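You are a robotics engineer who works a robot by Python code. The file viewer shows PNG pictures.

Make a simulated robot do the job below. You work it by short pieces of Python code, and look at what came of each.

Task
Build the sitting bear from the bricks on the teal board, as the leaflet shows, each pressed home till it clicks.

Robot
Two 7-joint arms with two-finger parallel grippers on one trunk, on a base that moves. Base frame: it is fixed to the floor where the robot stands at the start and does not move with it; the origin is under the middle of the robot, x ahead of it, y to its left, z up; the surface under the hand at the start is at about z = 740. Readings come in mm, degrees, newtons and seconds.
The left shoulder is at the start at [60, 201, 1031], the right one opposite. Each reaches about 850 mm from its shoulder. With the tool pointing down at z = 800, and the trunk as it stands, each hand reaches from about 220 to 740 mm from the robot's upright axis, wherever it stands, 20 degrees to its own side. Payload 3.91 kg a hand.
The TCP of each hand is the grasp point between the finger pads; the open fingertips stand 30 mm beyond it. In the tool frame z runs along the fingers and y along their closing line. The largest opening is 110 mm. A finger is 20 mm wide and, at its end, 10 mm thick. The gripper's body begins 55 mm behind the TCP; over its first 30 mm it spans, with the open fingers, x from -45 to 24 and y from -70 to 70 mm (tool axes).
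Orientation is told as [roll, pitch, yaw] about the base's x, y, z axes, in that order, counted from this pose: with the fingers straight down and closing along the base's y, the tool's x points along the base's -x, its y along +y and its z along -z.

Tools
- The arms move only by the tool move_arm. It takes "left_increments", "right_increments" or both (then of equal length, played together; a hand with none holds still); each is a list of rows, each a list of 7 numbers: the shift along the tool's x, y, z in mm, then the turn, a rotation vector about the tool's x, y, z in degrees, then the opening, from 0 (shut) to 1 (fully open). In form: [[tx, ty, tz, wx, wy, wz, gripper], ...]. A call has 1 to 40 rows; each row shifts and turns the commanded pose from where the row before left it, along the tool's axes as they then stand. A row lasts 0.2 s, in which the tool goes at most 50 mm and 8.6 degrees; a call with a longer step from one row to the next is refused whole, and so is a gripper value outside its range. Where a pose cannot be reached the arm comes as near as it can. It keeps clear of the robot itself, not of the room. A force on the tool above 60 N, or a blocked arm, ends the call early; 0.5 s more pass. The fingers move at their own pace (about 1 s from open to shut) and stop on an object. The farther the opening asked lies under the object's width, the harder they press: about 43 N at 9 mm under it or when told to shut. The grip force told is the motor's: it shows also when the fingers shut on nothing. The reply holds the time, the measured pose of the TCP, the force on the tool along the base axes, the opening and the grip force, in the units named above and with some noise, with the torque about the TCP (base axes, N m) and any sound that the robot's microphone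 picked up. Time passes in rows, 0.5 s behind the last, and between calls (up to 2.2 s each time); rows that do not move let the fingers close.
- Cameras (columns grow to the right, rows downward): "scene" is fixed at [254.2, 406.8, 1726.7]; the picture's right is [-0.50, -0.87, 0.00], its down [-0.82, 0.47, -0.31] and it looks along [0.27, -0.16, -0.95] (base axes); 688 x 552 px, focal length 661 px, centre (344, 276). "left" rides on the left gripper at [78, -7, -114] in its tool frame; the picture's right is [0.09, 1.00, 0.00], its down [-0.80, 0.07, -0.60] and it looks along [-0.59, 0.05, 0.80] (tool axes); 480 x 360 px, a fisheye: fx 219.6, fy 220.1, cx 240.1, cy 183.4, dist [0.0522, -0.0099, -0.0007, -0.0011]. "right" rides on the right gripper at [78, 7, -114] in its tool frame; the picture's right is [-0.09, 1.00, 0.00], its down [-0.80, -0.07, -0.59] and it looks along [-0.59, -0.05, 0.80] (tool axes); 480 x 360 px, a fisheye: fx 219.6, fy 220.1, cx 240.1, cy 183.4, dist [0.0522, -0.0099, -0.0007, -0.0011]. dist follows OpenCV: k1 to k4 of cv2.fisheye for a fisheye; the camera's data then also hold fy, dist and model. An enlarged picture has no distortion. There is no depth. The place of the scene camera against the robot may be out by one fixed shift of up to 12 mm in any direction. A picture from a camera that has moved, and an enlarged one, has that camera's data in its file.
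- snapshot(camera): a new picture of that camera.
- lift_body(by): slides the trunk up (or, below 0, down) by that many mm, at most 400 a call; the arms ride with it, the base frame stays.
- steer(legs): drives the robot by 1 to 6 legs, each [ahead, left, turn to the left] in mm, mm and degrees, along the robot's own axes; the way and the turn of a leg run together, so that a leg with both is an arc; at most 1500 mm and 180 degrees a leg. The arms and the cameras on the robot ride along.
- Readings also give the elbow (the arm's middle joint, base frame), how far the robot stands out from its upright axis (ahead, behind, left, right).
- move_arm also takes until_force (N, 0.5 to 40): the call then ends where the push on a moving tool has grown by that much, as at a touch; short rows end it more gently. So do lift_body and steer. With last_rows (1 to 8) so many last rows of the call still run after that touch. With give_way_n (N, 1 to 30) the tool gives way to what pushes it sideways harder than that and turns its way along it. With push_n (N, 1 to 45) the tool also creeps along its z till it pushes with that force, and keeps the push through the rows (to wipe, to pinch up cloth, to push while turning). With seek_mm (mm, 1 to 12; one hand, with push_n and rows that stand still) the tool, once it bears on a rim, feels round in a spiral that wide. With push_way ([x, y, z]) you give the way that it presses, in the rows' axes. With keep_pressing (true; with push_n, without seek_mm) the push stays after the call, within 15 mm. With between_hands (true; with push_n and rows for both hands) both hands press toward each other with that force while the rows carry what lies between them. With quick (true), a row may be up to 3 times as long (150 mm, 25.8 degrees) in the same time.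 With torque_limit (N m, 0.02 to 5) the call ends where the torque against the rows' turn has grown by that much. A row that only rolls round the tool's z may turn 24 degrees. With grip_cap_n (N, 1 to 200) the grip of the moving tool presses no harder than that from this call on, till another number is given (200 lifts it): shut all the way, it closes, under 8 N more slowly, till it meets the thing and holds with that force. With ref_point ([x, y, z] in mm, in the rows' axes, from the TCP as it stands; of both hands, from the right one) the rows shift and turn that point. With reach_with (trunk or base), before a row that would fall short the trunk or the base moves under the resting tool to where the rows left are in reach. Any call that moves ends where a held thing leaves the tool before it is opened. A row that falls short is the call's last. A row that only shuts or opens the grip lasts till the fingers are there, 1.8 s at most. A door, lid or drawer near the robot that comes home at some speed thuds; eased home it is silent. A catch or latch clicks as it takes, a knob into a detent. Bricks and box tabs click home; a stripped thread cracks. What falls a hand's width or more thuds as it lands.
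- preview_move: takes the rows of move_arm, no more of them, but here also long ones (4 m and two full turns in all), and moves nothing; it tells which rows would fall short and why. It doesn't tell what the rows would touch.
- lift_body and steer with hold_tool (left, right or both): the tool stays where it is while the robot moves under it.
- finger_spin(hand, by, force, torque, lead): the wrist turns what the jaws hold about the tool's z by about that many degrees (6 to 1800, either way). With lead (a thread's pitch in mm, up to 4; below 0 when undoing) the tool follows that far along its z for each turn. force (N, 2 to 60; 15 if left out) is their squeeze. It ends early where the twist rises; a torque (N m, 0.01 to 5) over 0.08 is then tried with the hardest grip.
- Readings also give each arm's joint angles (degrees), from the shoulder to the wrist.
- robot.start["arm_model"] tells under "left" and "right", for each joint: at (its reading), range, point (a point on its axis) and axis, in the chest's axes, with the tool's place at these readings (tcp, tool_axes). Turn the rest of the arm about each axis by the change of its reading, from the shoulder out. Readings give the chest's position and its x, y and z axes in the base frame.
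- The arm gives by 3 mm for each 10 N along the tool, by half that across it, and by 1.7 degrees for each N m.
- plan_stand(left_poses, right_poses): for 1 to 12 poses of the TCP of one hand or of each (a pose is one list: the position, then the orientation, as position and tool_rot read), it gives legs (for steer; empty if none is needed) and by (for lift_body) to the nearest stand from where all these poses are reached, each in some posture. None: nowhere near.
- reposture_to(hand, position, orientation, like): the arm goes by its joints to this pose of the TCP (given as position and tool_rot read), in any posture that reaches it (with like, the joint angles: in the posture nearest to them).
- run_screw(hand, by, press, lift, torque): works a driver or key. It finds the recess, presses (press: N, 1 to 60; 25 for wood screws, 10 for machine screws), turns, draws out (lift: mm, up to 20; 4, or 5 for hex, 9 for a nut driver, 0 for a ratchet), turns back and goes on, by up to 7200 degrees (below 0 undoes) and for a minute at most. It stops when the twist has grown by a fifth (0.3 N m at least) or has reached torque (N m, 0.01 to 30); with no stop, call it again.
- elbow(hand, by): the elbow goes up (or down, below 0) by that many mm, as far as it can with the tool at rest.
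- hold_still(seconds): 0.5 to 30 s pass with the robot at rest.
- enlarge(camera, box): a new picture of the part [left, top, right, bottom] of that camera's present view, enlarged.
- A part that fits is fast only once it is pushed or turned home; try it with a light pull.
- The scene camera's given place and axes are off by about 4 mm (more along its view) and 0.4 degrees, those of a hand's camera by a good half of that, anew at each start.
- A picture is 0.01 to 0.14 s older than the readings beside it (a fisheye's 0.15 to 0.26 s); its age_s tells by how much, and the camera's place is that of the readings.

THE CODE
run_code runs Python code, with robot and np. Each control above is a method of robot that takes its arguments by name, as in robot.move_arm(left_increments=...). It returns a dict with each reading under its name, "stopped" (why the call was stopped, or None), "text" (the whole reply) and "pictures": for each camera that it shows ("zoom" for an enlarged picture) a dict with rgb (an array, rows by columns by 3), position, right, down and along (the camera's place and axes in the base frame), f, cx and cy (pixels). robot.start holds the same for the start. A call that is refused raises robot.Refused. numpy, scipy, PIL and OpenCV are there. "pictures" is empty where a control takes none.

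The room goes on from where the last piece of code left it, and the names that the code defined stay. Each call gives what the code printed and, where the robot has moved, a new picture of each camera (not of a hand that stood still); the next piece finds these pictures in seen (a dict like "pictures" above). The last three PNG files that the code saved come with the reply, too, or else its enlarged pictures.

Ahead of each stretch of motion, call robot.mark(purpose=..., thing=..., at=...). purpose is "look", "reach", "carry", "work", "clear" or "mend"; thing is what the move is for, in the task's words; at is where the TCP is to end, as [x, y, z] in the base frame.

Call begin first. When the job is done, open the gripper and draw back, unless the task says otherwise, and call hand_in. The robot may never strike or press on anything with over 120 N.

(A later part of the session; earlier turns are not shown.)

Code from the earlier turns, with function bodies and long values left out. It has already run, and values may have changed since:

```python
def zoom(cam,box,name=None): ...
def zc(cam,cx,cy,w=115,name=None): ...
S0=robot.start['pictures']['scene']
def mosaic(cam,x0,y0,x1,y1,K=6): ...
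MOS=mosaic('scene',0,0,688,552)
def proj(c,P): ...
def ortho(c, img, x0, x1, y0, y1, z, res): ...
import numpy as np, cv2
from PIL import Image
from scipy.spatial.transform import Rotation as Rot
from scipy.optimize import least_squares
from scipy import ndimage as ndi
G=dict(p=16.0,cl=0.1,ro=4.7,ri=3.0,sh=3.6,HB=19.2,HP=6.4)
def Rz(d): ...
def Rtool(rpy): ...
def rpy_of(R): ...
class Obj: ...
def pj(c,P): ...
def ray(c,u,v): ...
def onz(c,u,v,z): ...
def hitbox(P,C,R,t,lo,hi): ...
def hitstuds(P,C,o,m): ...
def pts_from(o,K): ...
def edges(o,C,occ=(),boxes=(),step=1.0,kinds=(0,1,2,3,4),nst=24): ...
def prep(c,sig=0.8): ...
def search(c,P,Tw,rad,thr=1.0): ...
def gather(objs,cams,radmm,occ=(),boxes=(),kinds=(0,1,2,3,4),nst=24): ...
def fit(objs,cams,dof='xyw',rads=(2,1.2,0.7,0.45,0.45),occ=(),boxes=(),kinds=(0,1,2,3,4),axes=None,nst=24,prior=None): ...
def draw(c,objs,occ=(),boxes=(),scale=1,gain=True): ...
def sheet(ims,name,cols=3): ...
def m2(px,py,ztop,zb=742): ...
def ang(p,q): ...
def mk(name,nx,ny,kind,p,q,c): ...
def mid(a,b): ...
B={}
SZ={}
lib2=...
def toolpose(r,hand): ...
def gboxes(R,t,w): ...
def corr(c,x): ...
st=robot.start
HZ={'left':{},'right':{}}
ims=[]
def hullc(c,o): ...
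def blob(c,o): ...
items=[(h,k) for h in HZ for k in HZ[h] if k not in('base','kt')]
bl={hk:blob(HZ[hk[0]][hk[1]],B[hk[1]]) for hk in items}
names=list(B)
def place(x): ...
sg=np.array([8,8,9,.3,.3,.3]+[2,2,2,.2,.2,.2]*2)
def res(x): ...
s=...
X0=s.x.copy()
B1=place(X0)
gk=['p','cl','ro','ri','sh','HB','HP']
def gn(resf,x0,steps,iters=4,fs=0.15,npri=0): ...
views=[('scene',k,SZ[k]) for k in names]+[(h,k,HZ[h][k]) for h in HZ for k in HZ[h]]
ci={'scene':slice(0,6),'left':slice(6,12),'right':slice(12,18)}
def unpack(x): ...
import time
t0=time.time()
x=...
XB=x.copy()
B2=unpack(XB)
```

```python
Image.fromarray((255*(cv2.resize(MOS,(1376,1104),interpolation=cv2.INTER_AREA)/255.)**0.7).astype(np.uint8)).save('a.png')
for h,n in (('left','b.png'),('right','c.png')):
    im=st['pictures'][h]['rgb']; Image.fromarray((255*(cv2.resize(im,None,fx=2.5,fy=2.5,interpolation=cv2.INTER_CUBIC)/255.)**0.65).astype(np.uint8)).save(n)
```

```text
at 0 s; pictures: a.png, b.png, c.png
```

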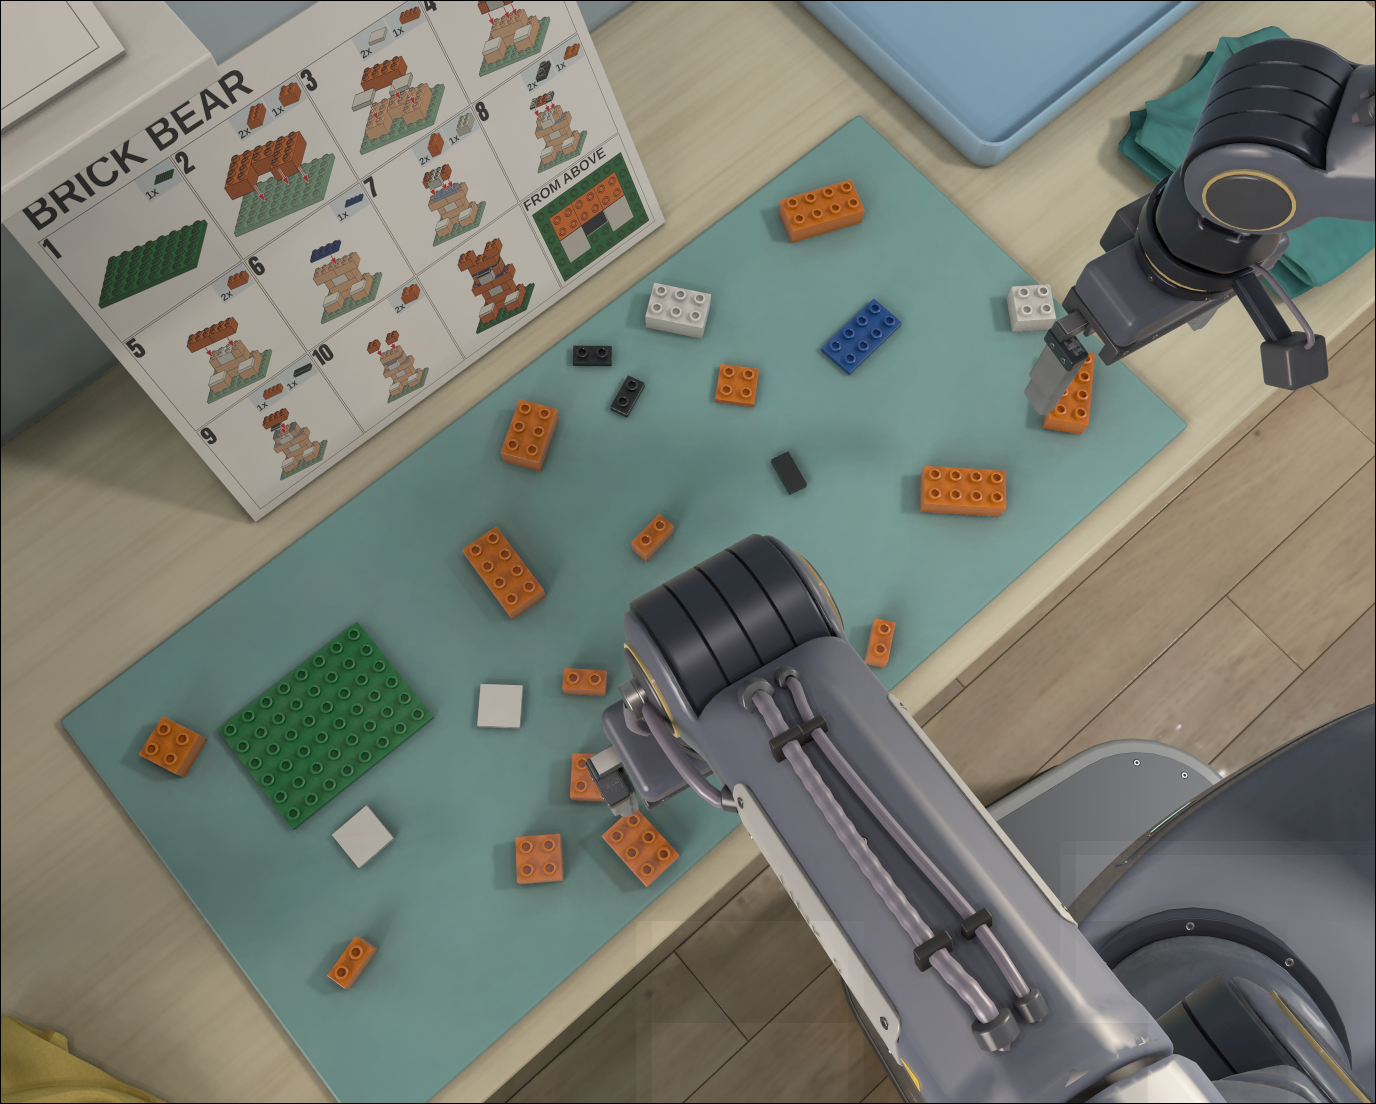

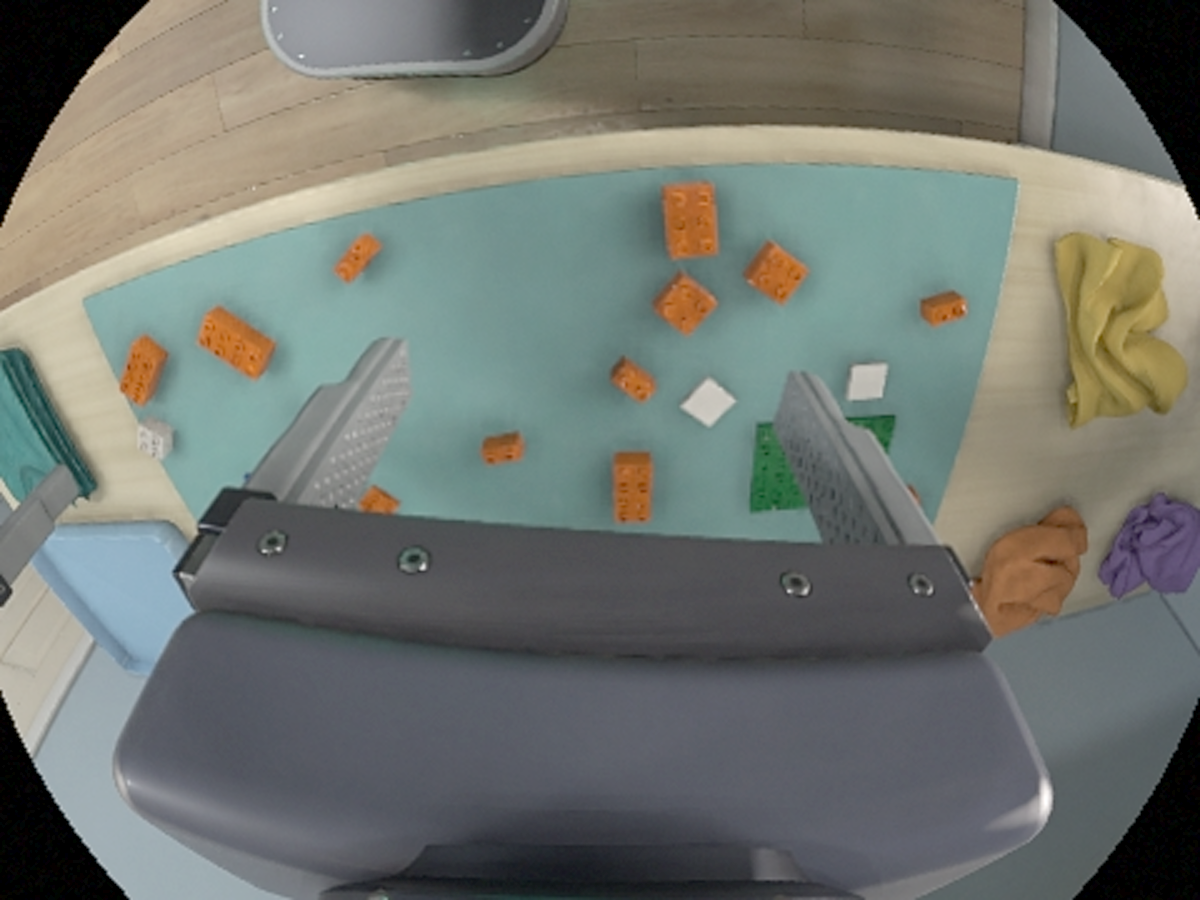

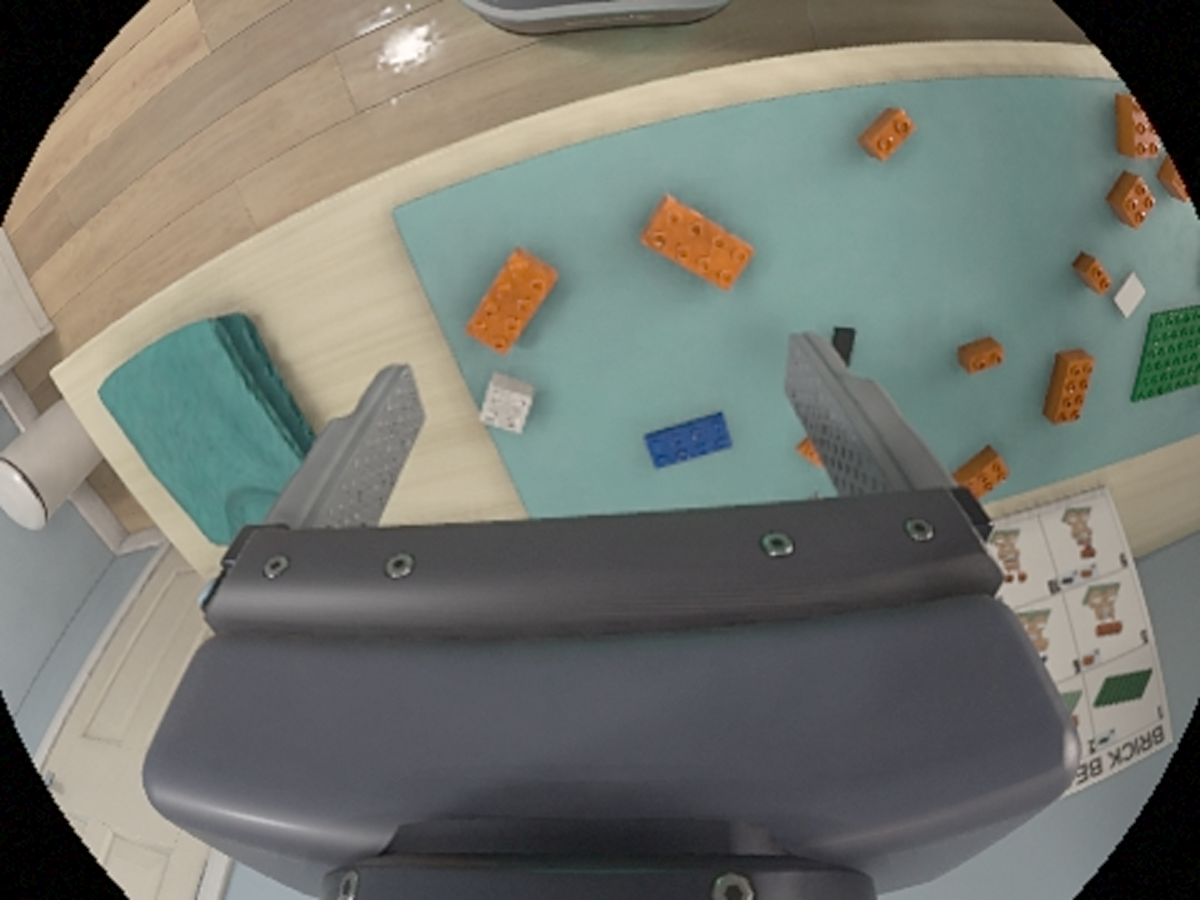

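```python
SC=corr(S0,XB[0:6]); TH=np.radians(10.3)
def vu(P): P=np.asarray(P); return np.round([P[0]*np.cos(TH)+P[1]*np.sin(TH),-P[0]*np.sin(TH)+P[1]*np.cos(TH),P[2]],0)
print('wall foot',vu(onz(SC,0,222,748)),vu(onz(SC,45,192,748)),vu(onz(SC,300,12,748)))
print('leaflet foot',vu(onz(SC,128,260,750)),vu(onz(SC,332,112,750)))
print('table edge',vu(onz(SC,687,150,748)),vu(onz(SC,255,538,748)),vu(onz(SC,460,353,748)))
for z in (1000,1100,1200,1300,1400): print('cabinet corner if z',z,vu(onz(SC,108,33,z)),vu(onz(SC,0,96,z)),' leaflet top',vu(onz(SC,1,110,z)))
for z in (100,200,300): print('base corner',z,np.round(onz(SC,555,371,z)),np.round(onz(SC,495,402,z)))
for k,o in B2.items(): print(k,vu(o.t),round(o.yaw-10.3,1))
AM=robot.start['arm_model']
def fk(hand,q):
    m=AM[hand]; R=np.eye(3); t=np.zeros(3); pts=[];axs=[]
    for i in range(7):
        a=np.array(m['axis'][i]);a=a/np.linalg.norm(a);p=np.array(m['point'][i])
        pts.append(R@p+t);axs.append(R@a)
        Ri=Rot.from_rotvec(a*np.radians(q[i]-m['at'][i])).as_matrix()
        t=R@(p-Ri@p)+t;R=R@Ri
    return R@np.array(m['tool_axes']).T,R@np.array(m['tcp'])+t,np.array(pts),np.array(axs)
print(fk('left',AM['left']['at'])[:2])
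import inspect
print([a for a in dir(robot) if not a.startswith('_')])
```

```text
wall foot [979. 500. 748.] [978. 417. 748.] [ 984. -123.  748.]
leaflet foot [794. 381. 750.] [790. -34. 750.]
table edge [ 353. -442.  748.] [345. 480. 748.] [350.  85. 748.]
cabinet corner if z 1000 [ 951.  213. 1000.] [ 959.  371. 1000.]  leaflet top [ 941.  381. 1000.]
cabinet corner if z 1100 [ 864.  232. 1100.] [ 872.  368. 1100.]  leaflet top [ 856.  377. 1100.]
cabinet corner if z 1200 [ 778.  251. 1200.] [ 785.  366. 1200.]  leaflet top [ 771.  373. 1200.]
cabinet corner if z 1300 [ 692.  270. 1300.] [ 698.  363. 1300.]  leaflet top [ 687.  369. 1300.]
cabinet corner if z 1400 [ 606.  289. 1400.] [ 610.  360. 1400.]  leaflet top [ 602.  365. 1400.]
base corner 100 [ 222. -203.  100.] [234. -31. 100.]
base corner 200 [ 224. -166.  200.] [235.  -4. 200.]
base corner 300 [ 226. -129.  300.] [236.  22. 300.]
base [627. 433. 752.] 90.0
o24a [631. 261. 752.] -3.5
o24b [452. -54. 752.] 46.0
o24c [ 710. -138.  752.] 68.3
o24d [ 459. -180.  752.] -50.7
o22a [683. 527. 752.] -66.6
o22b [446. 373. 752.] -125.8
o22c [466. 307. 752.] -42.4
o23a [708. 175. 752.] -56.1
o23b [406. 313. 752.] 2.5
o12a [475. 516. 752.] -74.2
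o12b [525. 267. 752.] -133.8
o12c [579. 156. 752.] -82.5
o12d [405.  79. 752.] -53.5
w22 [ 532. -209.  752.] -126.2
w23 [716.  14. 752.] -143.0
op22 [637.  19. 752.] -138.4
blue [604. -88. 752.] -85.0
k12a [733.  92. 752.] -130.8
k12b [687.  93. 752.] -67.0
kt [553.  38. 752.] -13.5
wta [542. 461. 752.] -88.3
wtb [553. 326. 752.] -132.2
(array([[-1.0e+00,  1.0e-04,  2.1e-03],
       [ 1.0e-04,  1.0e+00,  7.0e-04],
       [-2.1e-03,  7.0e-04, -1.0e+00]]), array([350. , 318.7, -10.8]))
['Refused', 'start']
at 0 s; pictures: none, as the robot has not moved
```

```python
G.update(p=16.0,cl=0.24,ro=4.6,ri=2.92,sh=4.2,HB=18.75,HP=5.8)
ZT=752.1
# seats in the plate's frame: x along the long side (robot's left +), y toward the robot (+); z = bottom over the board
H1,H2=19.2,6.4
L=[6.4,25.6,44.8,64.0,83.2,89.6,108.8,115.2,134.4]
# name, x, y, z, yaw of long axis, closing axis ('x' or 'y' of the plate), grip offset across (plate axes)
PLAN=[('o24a', 32, 0,L[0],90,'y',(0,0)),('o22c',0,-16,L[0],0,'y',(0,0)),('o24b',-32,0,L[0],90,'y',(0,0)),
 ('wta',32,16,L[1],0,'x',(0,0)),('wtb',-32,16,L[1],0,'x',(0,0)),('o24d',0,-16,L[1],0,'y',(0,0)),
 ('o12a',24,-16,L[2],90,'y',(0,0)),('w22',0,-16,L[2],0,'y',(0,0)),('o12b',-24,-16,L[2],90,'y',(-4,0)),
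 ('o23b',24,-16,L[3],0,'y',(0,0)),('o23a',-24,-16,L[3],0,'y',(0,0)),
 ('blue',0,-16,L[4],0,'y',(0,0)),
 ('o12c',24,-16,L[5],90,'y',(0,0)),('w23',0,-8,L[5],90,'y',(0,0)),('o12d',-24,-16,L[5],90,'y',(-4,0)),
 ('k12a',24,-16,L[6],90,'y',(0,0)),('op22',0,-16,L[6],0,'y',(0,0)),('k12b',-24,-16,L[6],90,'y',(-4,0)),
 ('kt',0,8,L[6],0,'x',(0,4)),('o24c',0,-16,L[7],0,'y',(0,0)),
 ('o22a',32,-16,L[8],0,'y',(-4,0)),('o22b',-32,-16,L[8],0,'y',(4,0))]
rng=np.array(AM['left']['range'])
def ik(Rt,pt,q0,hand='left',n=60):
    q=np.array(q0,float); midq=rng.mean(1); half=(rng[:,1]-rng[:,0])/2
    for it in range(n):
        R,p,P,A=fk(hand,q)
        e=np.r_[pt-p,200*Rot.from_matrix(Rt@R.T).as_rotvec()]
        J=np.r_[np.cross(A,p-P).T,200*A.T]
        Jp=J.T@np.linalg.inv(J@J.T+25*np.eye(6)); dq=Jp@e
        g=-((q-midq)/half)**3*0.15*(it<n-10); dq+=(np.eye(7)-Jp@J)@g
        dq*=min(1,0.3/max(abs(dq).max(),1e-9)); q=np.clip(q+np.degrees(dq),rng[:,0],rng[:,1])
        if it>20 and np.linalg.norm(e)<0.05: break
    return q,np.linalg.norm(e)
def wrap(a): return (a+180)%360-180
def pickyaws(o,seatyaw,cl):
    # tool yaws at which the closing line matches the seat's
    along_long=((seatyaw==90)==(cl=='y'))
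    y0=o.yaw-90 if along_long else o.yaw
    st_=90 if o.nx==o.ny else 180
    return sorted(wrap(y0+st_*np.arange(360//st_)))
for p in PLAN: print(p[0],np.round(B2[p[0]].t[:2]),np.round(pickyaws(B2[p[0]],p[4],p[5])))
def test(bx,by,hd,cz=1030):
    Rb=Rz(hd); c=np.array([bx,by,cz])+Rb@[1.8,0.7,0]; out=[]
    for nm,P,yaw in [('bear0',(555,541,790),100),('bear9',(555,541,960),100),('tile',(523,570,810),10),('o22a',(578,641,790),124),('o24c',(723,-9,790),79),('w22',(560,-110,790),64),('o24d',(484,-95,790),-40),('o12d',(384,150,790),47),('o23b',(344,380,790),13),('k12a',(705,221,783),-30)]:
        q,e=ik(Rb.T@Rtool([0,0,yaw]),Rb.T@(np.array(P)-c),AM['left']['at'])
        out.append('%s e%.0f %s'%(nm,e,np.round(q).astype(int)))
    return out
for s_ in [(130,0,0),(100,40,-15),(110,20,-10)]:
    print(s_); print('\n'.join(test(*s_)))
```

```text
o24a [574. 369.] [-83.  97.]
o22c [404. 386.] [-122.  -32.   58.  148.]
o24b [455.  28.] [-34. 146.]
wta [451. 550.] [-168.  -78.   12.  102.]
wtb [486. 420.] [-122.  -32.   58.  148.]
o24d [484. -95.] [-40. 140.]
o12a [375. 593.] [-154.   26.]
w22 [ 560. -110.] [-116.  -26.   64.  154.]
o12b [469. 357.] [-34. 146.]
o23b [344. 380.] [-167.   13.]
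o23a [665. 299.] [-46. 134.]
blue [610.  22.] [-75. 105.]
o12c [542. 257.] [-162.   18.]
w23 [702. 142.] [-43. 137.]
o12d [384. 150.] [-133.   47.]
k12a [705. 221.] [-31. 149.]
op22 [623. 133.] [-128.  -38.   52.  142.]
k12b [659. 214.] [-147.   33.]
kt [538. 136.] [-93.  87.]
o24c [723.  -9.] [-101.   79.]
o22a [578. 641.] [-146.  -56.   34.  124.]
o22b [372. 447.] [-115.  -25.   65.  155.]
(130, 0, 0)
bear0 e0 [ 29  44 -21  80   0  44  57]
bear9 e0 [ 23  27 -21  75  -6  66  61]
tile e0 [ 38  39 -14  80  -7  46 -34]
o22a e0 [ 37  56 -25  51   9  60  72]
o24c e0 [-25  74 -12  56  -9  57 105]
w22 e0 [-42  67  -8  84 -12  43 113]
o24d e0 [-32  63  13 100 -43  40  38]
o12d e0 [-36  44 -27 144 -44   2 106]
o23b e0 [ 30  22 -22 137 -35   8  -3]
k12a e0 [  5  58   2  75 -29  50 -14]
(100, 40, -15)
bear0 e0 [ 41  38 -25  87   8  40  51]
bear9 e0 [ 33  20 -27  82  -2  63  58]
tile e0 [ 48  34 -22  87   5  42 -42]
o22a e0 [ 49  50 -30  61  17  56  66]
o24c e0 [-15  69 -17  60  -5  55 105]
w22 e0 [-34  64 -14  85  -8  42 113]
o24d e0 [-25  59   8 100 -40  39  40]
o12d e0 [-32  43 -32 146 -44  -2 113]
o23b e0 [ 45  18 -22 142 -30   3  -8]
k12a e0 [ 15  51  -2  80 -25  45 -14]
(110, 20, -10)
bear0 e0 [ 37  41 -24  84   5  42  53]
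bear9 e0 [ 30  23 -25  79  -3  64  58]
tile e0 [ 45  36 -19  84   1  44 -39]
o22a e0 [ 46  52 -28  56  14  58  68]
o24c e0 [-18  70 -15  60  -6  55 105]
w22 e0 [-37  65 -12  85 -10  41 113]
o24d e0 [-27  60   9 101 -42  39  40]
o12d e0 [-33  43 -32 146 -45  -1 110]
o23b e0 [ 41  19 -22 140 -28   5 -10]
k12a e0 [ 12  53  -1  79 -26  47 -14]
at 0 s; pictures: none, as the robot has not moved
```

```python
poses=[[555,541,790,0,0,100],[555,541,950,0,0,100],[578,641,790,0,0,124],[723,-9,785,0,0,79],[723,-9,850,0,0,79],[560,-110,790,0,0,64],[484,-95,790,0,0,-40],[384,150,790,0,0,47],[344,380,790,0,0,13],[705,221,783,0,0,149],[702,142,790,0,0,137]]
r=robot.plan_stand(left_poses=poses); print(r)
r=robot.preview_move(left_increments=[[0,0,0,0,0,0,1]]); print(r)
r=robot.snapshot(camera='left'); print(r.keys(),r['text'],{a:b for a,b in r['pictures']['left'].items() if a!='rgb'})
print({k:v for k,v in robot.start.items() if k not in('pictures','arm_model','text')})
```

```text
{'stopped': None, 'text': 'legs: [[75.0, 150.0, 0.0], [0.0, 0.0, -30.0]]\nby: 100.0', 'legs': [[75.0, 150.0, 0.0], [0.0, 0.0, -30.0]], 'by': 100.0, 'pictures': {}}
{'stopped': None, 'text': 'every row is in reach', 'every row is in reach': '', 'pictures': {}}
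dict_keys(['stopped', 'text', 'taken', 'pictures']) taken {'position': array([ 274.3,  315.3, 1131.3]), 'right': array([-8.780e-02,  9.961e-01, -4.000e-04]), 'down': array([0.8006, 0.0707, 0.5949]), 'along': array([ 0.5927,  0.0519, -0.8038]), 'f': 219.6, 'cx': 240.1, 'cy': 183.4, 'fy': 220.1, 'dist': array([ 0.0522, -0.0099, -0.0007, -0.0011]), 'model': 'fisheye', 'age_s': 0.174}
{'stopped': None, 'time_s': 0.0, 'left_position': [352.1, 319.6, 1018.7], 'left_tool_rot': [0.0, 0.1, 0.0], 'left_wrist_force': [-0.3, 0.3, 0.2], 'left_wrist_torque': [0.0, -0.04, 0.0], 'left_width': 109.9, 'left_gripper_force': 0.0, 'left_joint angles': [8.4, 0.9, -0.3, 111.0, -21.7, 66.6, -0.3], 'left_elbow': [67.5, 316.7, 1345.2], 'right_position': [445.2, -31.9, 987.0], 'right_tool_rot': [0.0, 0.1, 0.0], 'right_wrist_force': [-0.7, 0.1, -0.3], 'right_wrist_torque': [0.0, 0.01, 0.01], 'right_width': 109.9, 'right_gripper_force': 0.2, 'right_joint angles': [-33.6, 33.9, -6.1, 92.8, -15.9, 64.0, 36.5], 'right_elbow': [219.4, -201.7, 1329.7], 'trunk travel left (down, up)': [-475.0, 115.0], 'robot x, y, heading': [-0.5, -0.3, -0.1], 'stands out': [498.0, 287.0, 390.0, 297.0], 'chest position': [1.8, 0.7, 1030.3], 'chest axes': [[1.0, 0.0, -0.0015], [0.0, 1.0, -0.0007], [0.0015, 0.0007, 1.0]]}
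at 0 s; pictures: scene
```

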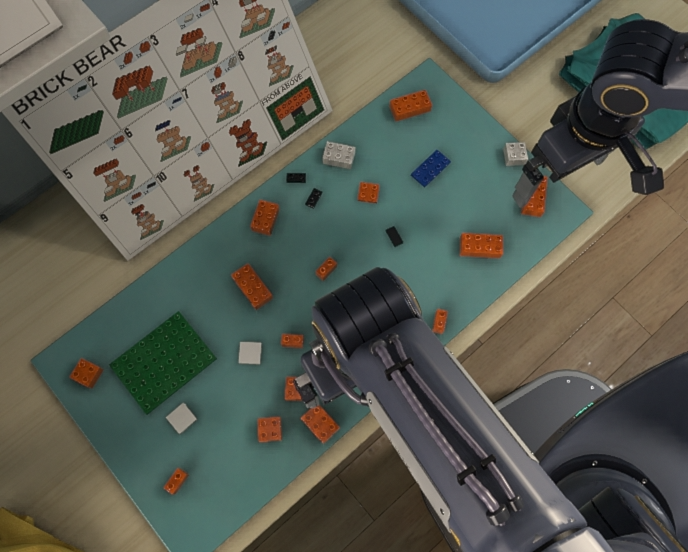

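```python
def rows_from(R,t,way):
    rows=[]
    for (R2,t2,g) in way:
        d=R.T@(np.asarray(t2,float)-t); w=np.degrees(Rot.from_matrix(R.T@R2).as_rotvec())
        rows.append([*map(float,d),*map(float,w),float(g)]); R,t=R2,np.asarray(t2,float)
    return rows
def prev(stand,plist,park=(330,-430,1000)):
    Rb=Rz(stand[2]); b=np.array([stand[0],stand[1],0])
    way=[(Rtool([0,0,0]),np.array(st['left_position']),1)]+[(Rb.T@Rtool([0,0,p[3]]),Rb.T@(np.array(p[:3])-b),0.5) for p in plist]
    lr=rows_from(Rtool([0,0,0]),np.array(st['left_position']),way)
    rr=rows_from(Rtool([0,0,0]),np.array(st['right_position']),[(Rtool([0,0,-30]),park,1)]*len(way))
    return robot.preview_move(left_increments=lr,right_increments=rr)['text']
bear=(555,541,830,100)
for stand in [(120,0,0),(100,60,-15)]:
    print(stand)
    for pl in [[bear,(578,641,790,124),(555,541,960,100)],[bear,(723,-9,830,79),(723,-9,785,79)],[bear,(560,-110,830,64),(560,-110,785,64)],[bear,(484,-95,830,-40),(484,-95,785,-40)],[bear,(484,-95,830,140),(484,-95,785,140)],[bear,(455,28,785,146)],[bear,(384,150,785,47)],[bear,(344,380,785,13)],[bear,(705,221,783,149)],[bear,(702,142,785,137)],[bear,(610,22,783,105)],[bear,(375,593,785,26)]]:
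        print(pl[-1],prev(stand,pl))
```

```text
(120, 0, 0)
(555, 541, 960, 100) every row is in reach
(723, -9, 785, 79) every row is in reach
(560, -110, 785, 64) every row is in reach
(484, -95, 785, -40) every row is in reach
(484, -95, 785, 140) every row is in reach
(455, 28, 785, 146) every row is in reach
(384, 150, 785, 47) every row is in reach
(344, 380, 785, 13) every row is in reach
(705, 221, 783, 149) every row is in reach
(702, 142, 785, 137) every row is in reach
(610, 22, 783, 105) every row is in reach
(375, 593, 785, 26) every row is in reach
(100, 60, -15)
(555, 541, 960, 100) every row is in reach
(723, -9, 785, 79) every row is in reach
(560, -110, 785, 64) every row is in reach
(484, -95, 785, -40) every row is in reach
(484, -95, 785, 140) every row is in reach
(455, 28, 785, 146) every row is in reach
(384, 150, 785, 47) left hand would fall short: row 3 (row 3: the arm would meet the robot's body; short by 10.0 mm and 1.0 degrees; another posture of the arm reaches the last pose; with reach_with the robot looks for a place from which the rows are in reach)
(344, 380, 785, 13) every row is in reach
(705, 221, 783, 149) every row is in reach
(702, 142, 785, 137) every row is in reach
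(610, 22, 783, 105) every row is in reach
(375, 593, 785, 26) every row is in reach
at 0 s; pictures: scene
```

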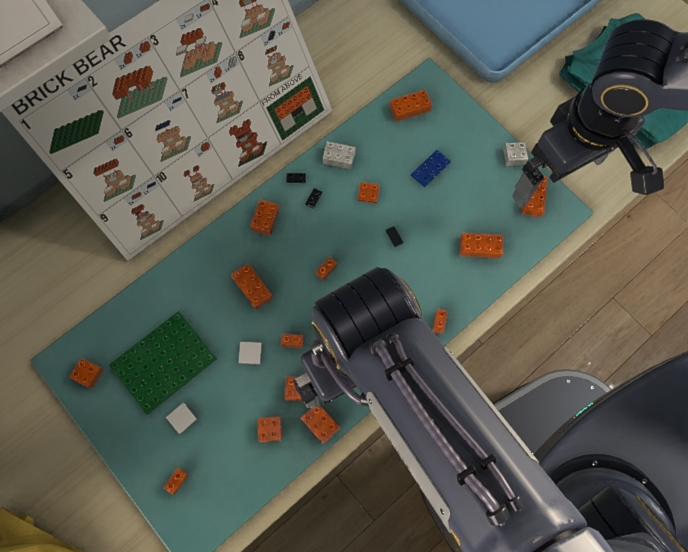

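```python
for pl in [[bear,(578,641,790,124),(555,541,960,100)],[bear,(723,-9,850,79),(723,-9,785,79)],[bear,(705,221,850,149),(705,221,783,149)]]:
    print(pl[-1],prev((100,0,0),pl))
robot.mark(purpose='reach',thing='bricks on the teal board',at=[462,320,1019])
cur=robot.steer(legs=[[110,0,0]])
print(cur['text'])
```

```text
(555, 541, 960, 100) every row is in reach
(723, -9, 785, 79) every row is in reach
(705, 221, 783, 149) every row is in reach
time_s: 1.5
left_position: [461.3, 319.4, 1018.6]
left_tool_rot: [-0.1, 0.1, 0.0]
left_wrist_force: [0.9, 1.1, -0.1]
left_wrist_torque: [-0.01, 0.01, -0.01]
left_width: 109.9
left_gripper_force: 0.1
left_joint angles: [8.4, 0.9, -0.3, 110.9, -21.6, 66.6, -0.3]
left_elbow: [174.6, 320.2, 1345.4]
right_position: [554.4, -31.8, 986.5]
right_tool_rot: [-0.1, 0.2, 0.0]
right_wrist_force: [-0.7, -0.2, -0.1]
right_wrist_torque: [-0.01, 0.01, 0.01]
right_width: 109.9
right_gripper_force: 0.0
right_joint angles: [-33.5, 33.9, -6.1, 92.7, -15.8, 64.1, 36.5]
right_elbow: [326.4, -199.3, 1328.9]
trunk travel left (down, up): [-475.0, 115.0]
robot x, y, heading: [106.0, 2.8, 0.1]
stands out: [499.0, 287.0, 390.0, 297.0]
chest position: [110.2, -0.6, 1030.3]
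chest axes: [[1.0, -0.0001, -0.0019], [0.0001, 1.0, -0.0007], [0.0019, 0.0007, 1.0]]
at 2 s; pictures: scene, right, left
```

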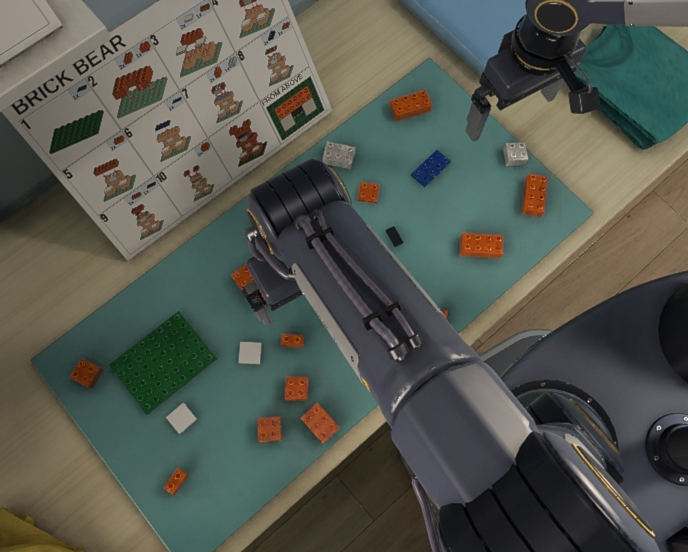

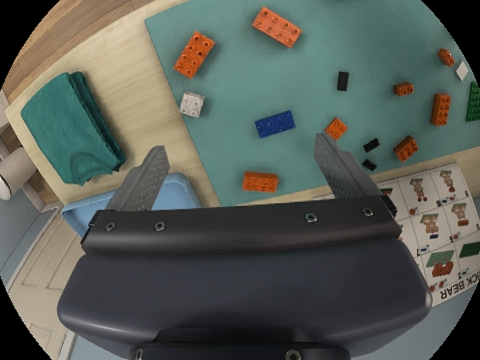

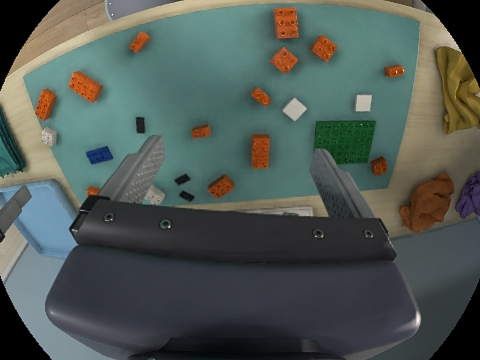

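```python
lib3=r'''
def camA(c):
    A=np.stack([c['right'],c['down'],c['along']],1); U,_,V=np.linalg.svd(A); return U@V
def zoom_at(hand,c,P,w,boxes=()):
    u=pj(c,P); w=min(w,358)
    l=min(max(u[0]-w/2,0),480-w); t=min(max(u[1]-w/2,0),360-w)
    z=zoom(hand,[l,t,l+w,t+w]); z['boxes']=list(boxes); return z
def corners(o): return np.array([[i*o.a,j*o.b,k*(o.h+4)] for i in(1,-1) for j in (1,-1) for k in (0,1)])@o.R.T+o.t
def zoom_obj(hand,c,objs,boxes=(),minw=60,pad=1.15):
    uv=pj(c,np.concatenate([corners(o) for o in objs])); lo,hi=uv.min(0),uv.max(0)
    w=min(max(minw,(hi-lo).max()*pad+8),240); u=(lo+hi)/2
    l=min(max(u[0]-w/2,0),480-w); t=min(max(u[1]-w/2,0),360-w)
    z=zoom(hand,[l,t,l+w,t+w]); z['boxes']=list(boxes); return z
def visible(c,o,bx,maxd=600):
    P=o.t+[0,0,o.h]; u=pj(c,P)
    hid=any(hitbox(P[None],c['position'],b[0],b[1],np.array(b[2],float),np.array(b[3],float))[0] for b in bx)
    return (not hid) and 50<u[0]<430 and 25<u[1]<320 and np.linalg.norm(P-c['position'])<maxd
'''
open('lib3.py','w').write(lib3); exec(lib3)
ST=[]
def rel(r,c,hand='left'):
    R,t=toolpose(r,hand); return np.round(R.T@(c['position']-t),2),np.round(Rot.from_matrix(R.T@camA(c)).as_rotvec(degrees=True),2)
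for hand in ('left','right'):
    print(rel(st,st['pictures'][hand],hand),rel(cur,seen[hand],hand))
    ST.append(dict(hand=hand,pose=toolpose(st,hand),views=HZ[hand]))
    c=seen[hand]; R,t=toolpose(cur,hand); bx=gboxes(R,t,110)
    V={k:zoom_obj(hand,c,[o],bx) for k,o in B2.items() if visible(c,o,bx)}
    ST.append(dict(hand=hand,pose=(R,t),views=V)); print(list(V))
    if hand=='left':
        cc=[corr(z,XB[6:12]) for z in V.values()]
        for k,z in zip(V,cc):
            o,inf=fit(B2[k],[z],'xyw'); print(k,np.round(o.t-B2[k].t,2),round(o.yaw-B2[k].yaw,2),inf)
for k in ('o24d','o22c','w22'):
    u=pj(SC,B2[k].t+[0,0,10]); SZ[k]=zc('scene',u[0],u[1],w=114)
Image.fromarray(draw(corr(ST[1]['views']['base'],XB[6:12]),[B2['base']],scale=2)).save('a.png')
```

```text
(array([  78.  ,   -4.3 , -112.46]), array([-29.54, -27.09,  81.82])) (array([  78.1 ,   -4.5 , -113.06]), array([-29.5 , -26.88,  81.87]))
['base', 'o24a', 'o24b', 'o22a', 'o22b', 'o22c', 'o23a', 'o12a', 'o12b', 'o12c', 'o12d', 'blue', 'k12a', 'k12b', 'kt', 'wta', 'wtb']
base [0.93 0.57 0.  ] -0.03 {'n': 2493, 'med': 0.07196328921565592, 'inl': 0.9041315683914962}
o24a [0.65 0.36 0.  ] 0.03 {'n': 702, 'med': 0.07692876450307398, 'inl': 0.9287749287749287}
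o24b [0.91 0.6  0.  ] 0.09 {'n': 698, 'med': 0.053434735063079296, 'inl': 0.8467048710601719}
o22a [0.89 0.27 0.  ] -0.01 {'n': 399, 'med': 0.05912892424295399, 'inl': 0.8972431077694235}
o22b [ 0.95  0.59 -0.  ] 0.0 {'n': 414, 'med': 0.06059737327154757, 'inl': 0.9516908212560387}
o22c [0.97 0.54 0.  ] 0.06 {'n': 414, 'med': 0.05457689663289471, 'inl': 0.9855072463768116}
o23a [0.31 0.45 0.  ] 0.07 {'n': 551, 'med': 0.07362825766675365, 'inl': 0.8838475499092558}
o12a [0.9  0.81 0.  ] 0.07 {'n': 267, 'med': 0.06316103966472074, 'inl': 0.8764044943820225}
o12b [0.89 0.35 0.  ] -0.17 {'n': 270, 'med': 0.05792688262497886, 'inl': 0.9666666666666667}
o12c [0.77 0.47 0.  ] 0.02 {'n': 268, 'med': 0.04950509805958056, 'inl': 0.9365671641791045}
o12d [0.86 0.32 0.  ] -0.02 {'n': 269, 'med': 0.05268235817487892, 'inl': 0.9330855018587361}
blue [0.51 0.9  0.  ] 0.0 {'n': 647, 'med': 0.07064203342890797, 'inl': 0.9072642967542504}
k12a [0.17 0.66 0.  ] 0.05 {'n': 109, 'med': 0.0697000085302223, 'inl': 0.926605504587156}
k12b [0.51 0.75 0.  ] -0.03 {'n': 229, 'med': 0.06474239367651245, 'inl': 0.9039301310043668}
kt [0.79 0.67 0.  ] 0.06 {'n': 135, 'med': 0.037395404293520784, 'inl': 0.9333333333333333}
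wta [0.82 0.43 0.  ] -0.06 {'n': 183, 'med': 0.03346406238455409, 'inl': 0.9781420765027322}
wtb [0.75 0.41 0.  ] -0.18 {'n': 183, 'med': 0.06494251177277792, 'inl': 0.9836065573770492}
(array([  79.4 ,    7.2 , -116.96]), array([-27.69, -30.24,  91.56])) (array([  78.51,    6.1 , -116.14]), array([-27.57, -30.21,  91.61]))
['o24c', 'o24d', 'o23a', 'o12c', 'w22', 'op22', 'blue', 'k12a', 'k12b', 'kt']
at 2 s; pictures: a.png
```

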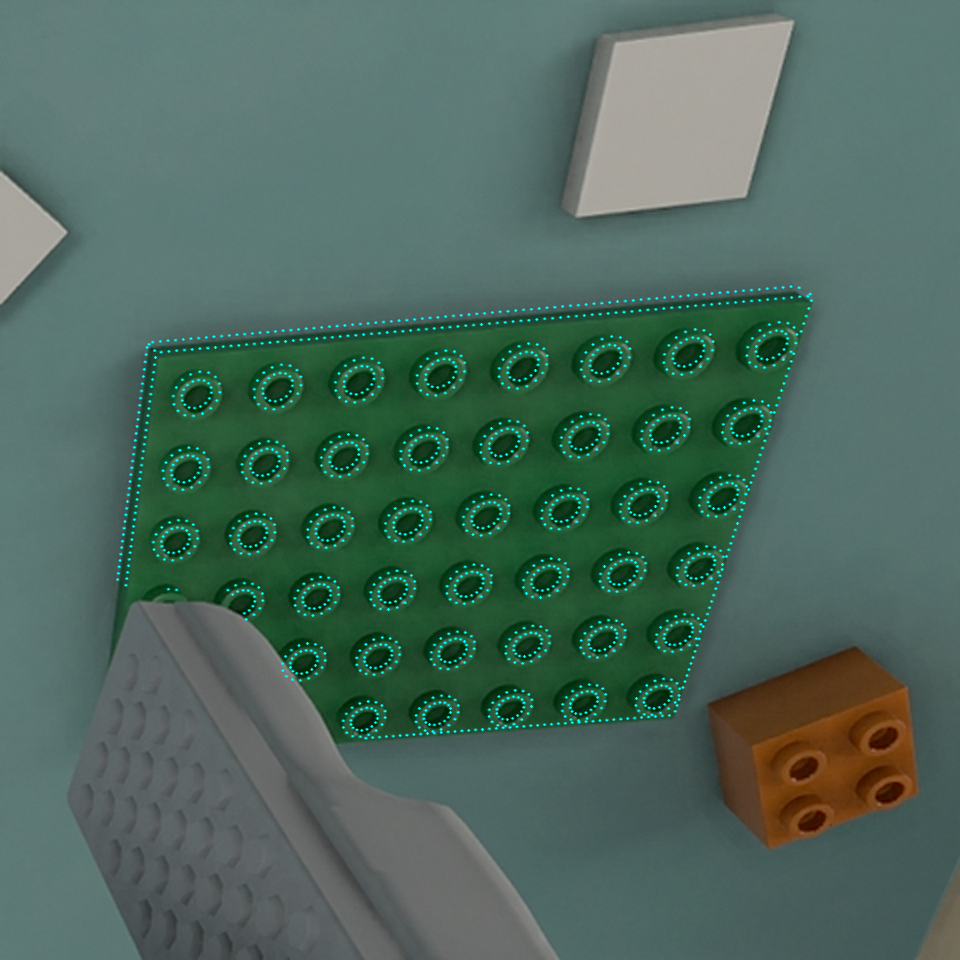

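```python
lib4=r'''
def smooth(s): s=np.clip(s,0,1); return s*s*(3-2*s)
def curve(pts,rads,n=60):
    pts=[np.array(p,float) for p in pts]; out=[pts[0]]
    for i in range(1,len(pts)-1):
        a,b,c=pts[i-1:i+2]; la,lc=np.linalg.norm(b-a),np.linalg.norm(c-b)
        ra,rc=rads[i-1]; ra=min(ra,la*(1 if i==1 else .5)); rc=min(rc,lc*(1 if i==len(pts)-2 else .5))
        p0=b+(a-b)*ra/max(la,1e-9);p2=b+(c-b)*rc/max(lc,1e-9)
        out+=list(np.linspace(out[-1],p0,n)[1:]); s=np.linspace(0,1,n)[1:,None]
        out+=list((1-s)**2*p0+2*s*(1-s)*b+s*s*p2)
    out+=list(np.linspace(out[-1],pts[-1],n)[1:]); return np.array(out)
def timed(R_a,P,R_b,g0,g1,turn=None,vmax=44,wmax=8.0,v0=6,v1=4,acc=9,gspan=(0.15,0.6),nrows=None,tspan=None):
    """waypoints (R,t,g), one per row, along dense curve P; the turn and the opening change on the way"""
    d=np.r_[0,np.cumsum(np.linalg.norm(np.diff(P,axis=0),axis=1))]
    dd=np.linspace(0,d[-1],600); P=np.stack([np.interp(dd,d,P[:,i]) for i in range(3)],1); d=dd
    h=np.r_[0,np.cumsum(np.linalg.norm(np.diff(P[:,:2],axis=0),axis=1))]
    u=h/h[-1] if h[-1]>15 else d/max(d[-1],1e-9)
    if tspan: u=np.clip((u-tspan[0])/(tspan[1]-tspan[0]),0,1)
    u=0.6*u+0.4*smooth(u)
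    ya,yb=rpy_of(R_a)[2],rpy_of(R_b)[2]; dy=wrap(yb-ya) if turn is None else turn
    rest=Rot.from_matrix((Rz(dy)@R_a).T@R_b).as_rotvec()
    v=np.minimum(vmax,np.minimum(np.sqrt(v0**2+2*acc*d),np.sqrt(v1**2+2*acc*(d[-1]-d))))
    ang=abs(dy)+np.degrees(np.linalg.norm(rest))
    dt=np.maximum(np.diff(d)/v[1:],np.diff(u)*ang/wmax); T=np.r_[0,np.cumsum(dt)]
    n=nrows or max(1,int(np.ceil(T[-1]))); way=[]
    for tt in np.linspace(0,T[-1],n+1)[1:]:
        ui=np.interp(tt,T,u); p=np.array([np.interp(tt,T,P[:,i]) for i in range(3)])
        s=np.clip((ui-gspan[0])/(gspan[1]-gspan[0]),0,1)
        way.append((Rz(dy*ui)@R_a@Rot.from_rotvec(rest*ui).as_matrix(),p,g0+(g1-g0)*s))
    return way
def arc(ta,tb,ztop,up=None,down=None):
    """lift, travel and come down in one curve; `up`/`down`: heights to reach straight before/after the bends"""
    ta=np.array(ta,float);tb=np.array(tb,float); za=max(ztop,ta[2]+1); zb=max(ztop,tb[2]+1)
    if isinstance(ztop,tuple): za,zb=ztop
    a=np.r_[ta[:2],za]; b=np.r_[tb[:2],zb]
    return curve([ta,a,b,tb],[(za-ta[2]-(up or 0),70),(70,zb-tb[2]-(down or 0))])
LOG=[]
def brief(r):
    keys=['time_s','left_position','left_tool_rot','left_wrist_force','left_wrist_torque','left_width','left_gripper_force','left_joint angles']
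    known=set(robot.start)|{'text','pictures'}
    print(' | '.join('%s %s'%(k.replace('left_',''),r.get(k)) for k in keys),'| stopped',r['stopped'],{k:v for k,v in r.items() if k not in known})
def mv(rows,**kw):
    global cur
    cur=robot.move_arm(left_increments=rows,**kw); LOG.append((rows,kw,{k:v for k,v in cur.items() if k!='pictures'})); brief(cur); return cur
'''
lib4=lib4.replace("za=max(ztop,ta[2]+1); zb=max(ztop,tb[2]+1)\n    if isinstance(ztop,tuple): za,zb=ztop","za,zb=ztop if isinstance(ztop,tuple) else (ztop,ztop); za=max(za,ta[2]+1); zb=max(zb,tb[2]+1)")
open('lib4.py','w').write(lib4); exec(lib4)
o=B2['o24a']; R,t=toolpose(cur,'left'); R=Rtool([-0.05,0.1,0])
Rg=Rtool([0,0,o.yaw+90]); tg=np.r_[o.t[:2],ZT+23.5+13+30]
way=timed(R,curve([t,np.r_[tg[:2],tg[2]+70],tg],[(150,55)]),Rg,1,82/110)
Rr,tr=toolpose(cur,'right')
wr=timed(Rr,curve([tr,(440,-430,1000)],[]),Rtool([0,0,-30]),1,1,nrows=len(way))
lr=rows_from(R,t,way); rr=rows_from(Rr,tr,wr)
print(len(lr),np.round(np.linalg.norm(np.array(lr)[:,:3],axis=1)),np.round(np.array(lr)[:,5],1),np.round(np.linalg.norm(np.array(rr)[:,:3],axis=1)))
print(robot.preview_move(left_increments=lr,right_increments=rr)['text'])
robot.mark(purpose='reach',thing='orange 2x4 brick (first leg)',at=list(map(float,tg)))
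mv(lr,right_increments=rr); print(tg,o.yaw+90); print(cur['text'])
```

```text
16 [10. 16. 15. 13. 13. 13. 13. 13. 13. 14. 16. 20. 27. 23. 15.  7.] [-3.6 -7.1 -7.6 -7.6 -7.6 -7.6 -7.6 -7.6 -7.6 -7.6 -7.6 -7.6 -7.2 -3.
 -0.2  0. ] [ 9. 15. 21. 27. 33. 37. 37. 37. 37. 37. 36. 31. 24. 18. 12.  6.]
every row is in reach
time_s 5.9 | position [577.0, 368.0, 818.4] | tool_rot [0.0, -0.3, 96.8] | wrist_force [-0.3, 0.3, 0.9] | wrist_torque [-0.02, 0.01, 0.02] | width 81.6 | gripper_force 0.1 | joint angles [9.0, 39.4, -17.2, 95.2, -12.7, 39.7, 84.3] | stopped None {"left joints allow a turn about the tool's z of": [290.0, -140.0], "right joints allow a turn about the tool's z of": [160.0, -170.0]}
[574.47371485 369.44281894 818.6       ] 96.77345180330195
time_s: 5.9
left_position: [577.0, 368.0, 818.4]
left_tool_rot: [0.0, -0.3, 96.8]
left_wrist_force: [-0.3, 0.3, 0.9]
left_wrist_torque: [-0.02, 0.01, 0.02]
left_width: 81.6
left_gripper_force: 0.1
left_joint angles: [9.0, 39.4, -17.2, 95.2, -12.7, 39.7, 84.3]
left_elbow: [378.6, 320.8, 1262.6]
right_position: [438.3, -432.0, 999.9]
right_tool_rot: [0.3, 0.0, -30.0]
right_wrist_force: [-0.1, -1.1, -0.4]
right_wrist_torque: [0.01, 0.01, 0.02]
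right_width: 109.9
right_gripper_force: 0.0
right_joint angles: [0.1, 2.4, -31.3, 105.7, -17.6, 62.7, 5.7]
right_elbow: [181.9, -316.2, 1346.1]
left joints allow a turn about the tool's z of: [290.0, -140.0]
right joints allow a turn about the tool's z of: [160.0, -170.0]
trunk travel left (down, up): [-475.0, 115.0]
robot x, y, heading: [105.8, 2.8, 0.1]
stands out: [526.0, 287.0, 414.0, 497.0]
chest position: [108.8, -0.1, 1030.9]
chest axes: [[1.0, 0.0, -0.0015], [0.0, 1.0, 0.0001], [0.0015, -0.0001, 1.0]]
at 6 s; pictures: scene, right, left
```

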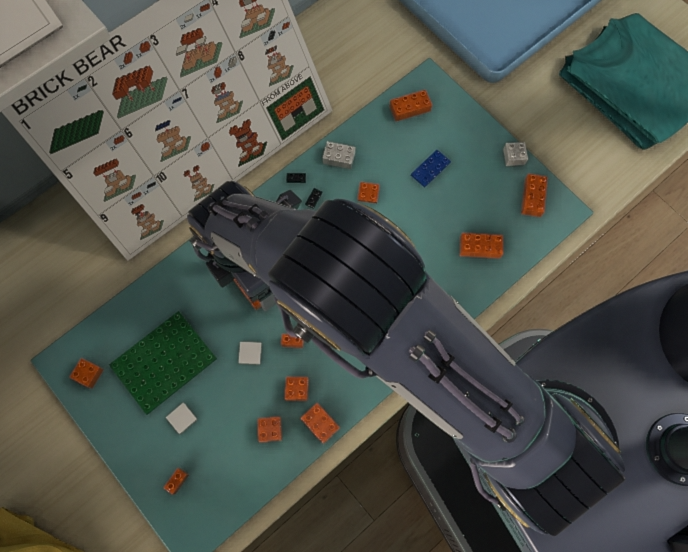

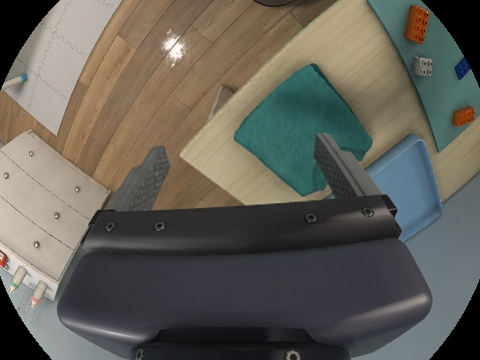

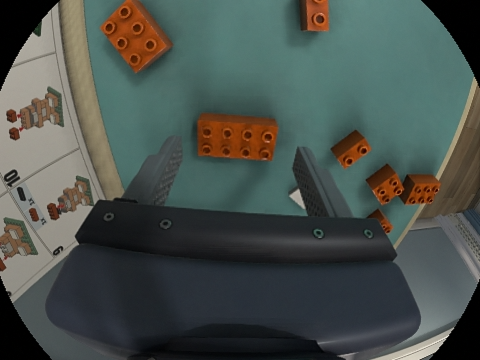

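```python
c=seen['left']; R,t=toolpose(cur,'left'); bx=gboxes(R,t,cur['left_width'])
print(rel(cur,c))
V={k:zoom_obj('left',c,[o],bx) for k,o in B2.items() if visible(c,o,bx,330)}
ST.append(dict(hand='left',pose=(R,t),views=V)); print(list(V))
ims=[]
for k,z in V.items():
    z=corr(z,XB[6:12]); o,inf=fit(B2[k],[z],'xyw',rads=(3,3,2,1.2,.7,.45)); o2,inf2=fit(o,[z],'xyzw',rads=(.7,.45,.4))
    print(k,np.round(o.t-B2[k].t,2),round(o.yaw-B2[k].yaw,2),inf,np.round(o2.t-B2[k].t,2)); ims.append(draw(z,[o2]))
sheet(ims,'a.png',4)
w=cur['left_width']
F=[zoom_at('left',c,t+R@[0,s*w/2,22],70) for s in(-1,1)]
ims=[]
for s,z in zip((-1,1),F):
    im=cv2.resize((255*(z['rgb']/255.)**0.7).astype(np.uint8),None,fx=2,fy=2,interpolation=cv2.INTER_CUBIC)
    for P in [(10,s*w/2,30),(-10,s*w/2,30),(10,s*w/2,10),(-10,s*w/2,10)]:
        u=(pj(corr(z,XB[6:12]),t+R@np.array(P))+.5)*2-.5; cv2.circle(im,tuple(np.round(u).astype(int)),3,(255,0,0),-1)
    ims.append(im)
sheet(ims,'b.png',2)
```

```text
(array([  76.13,   -4.95, -114.3 ]), array([-29.61, -27.01,  81.95]))
['o24a', 'o22c', 'o23a', 'o23b', 'o12b']
o24a [3.49 0.1  0.  ] -0.0 {'n': 657, 'med': 0.042575534123648215, 'inl': 0.9786910197869102} [3.51 0.   0.23]
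o22c [2.5  0.27 0.  ] 0.12 {'n': 336, 'med': 0.061598693967794806, 'inl': 0.9404761904761905} [ 3.42 -0.16  0.8 ]
o23a [2.58 1.06 0.  ] -0.0 {'n': 481, 'med': 0.1110025533429283, 'inl': 0.6632016632016632} [2.3  1.04 0.69]
o23b [2.29 0.22 0.  ] -0.06 {'n': 523, 'med': 0.06482181165334518, 'inl': 0.9426386233269598} [2.64 0.1  0.24]
o12b [2.97 0.11 0.  ] -0.02 {'n': 230, 'med': 0.05005407695865233, 'inl': 0.9521739130434783} [3.   0.1  0.05]
at 6 s; pictures: a.png, b.png
```

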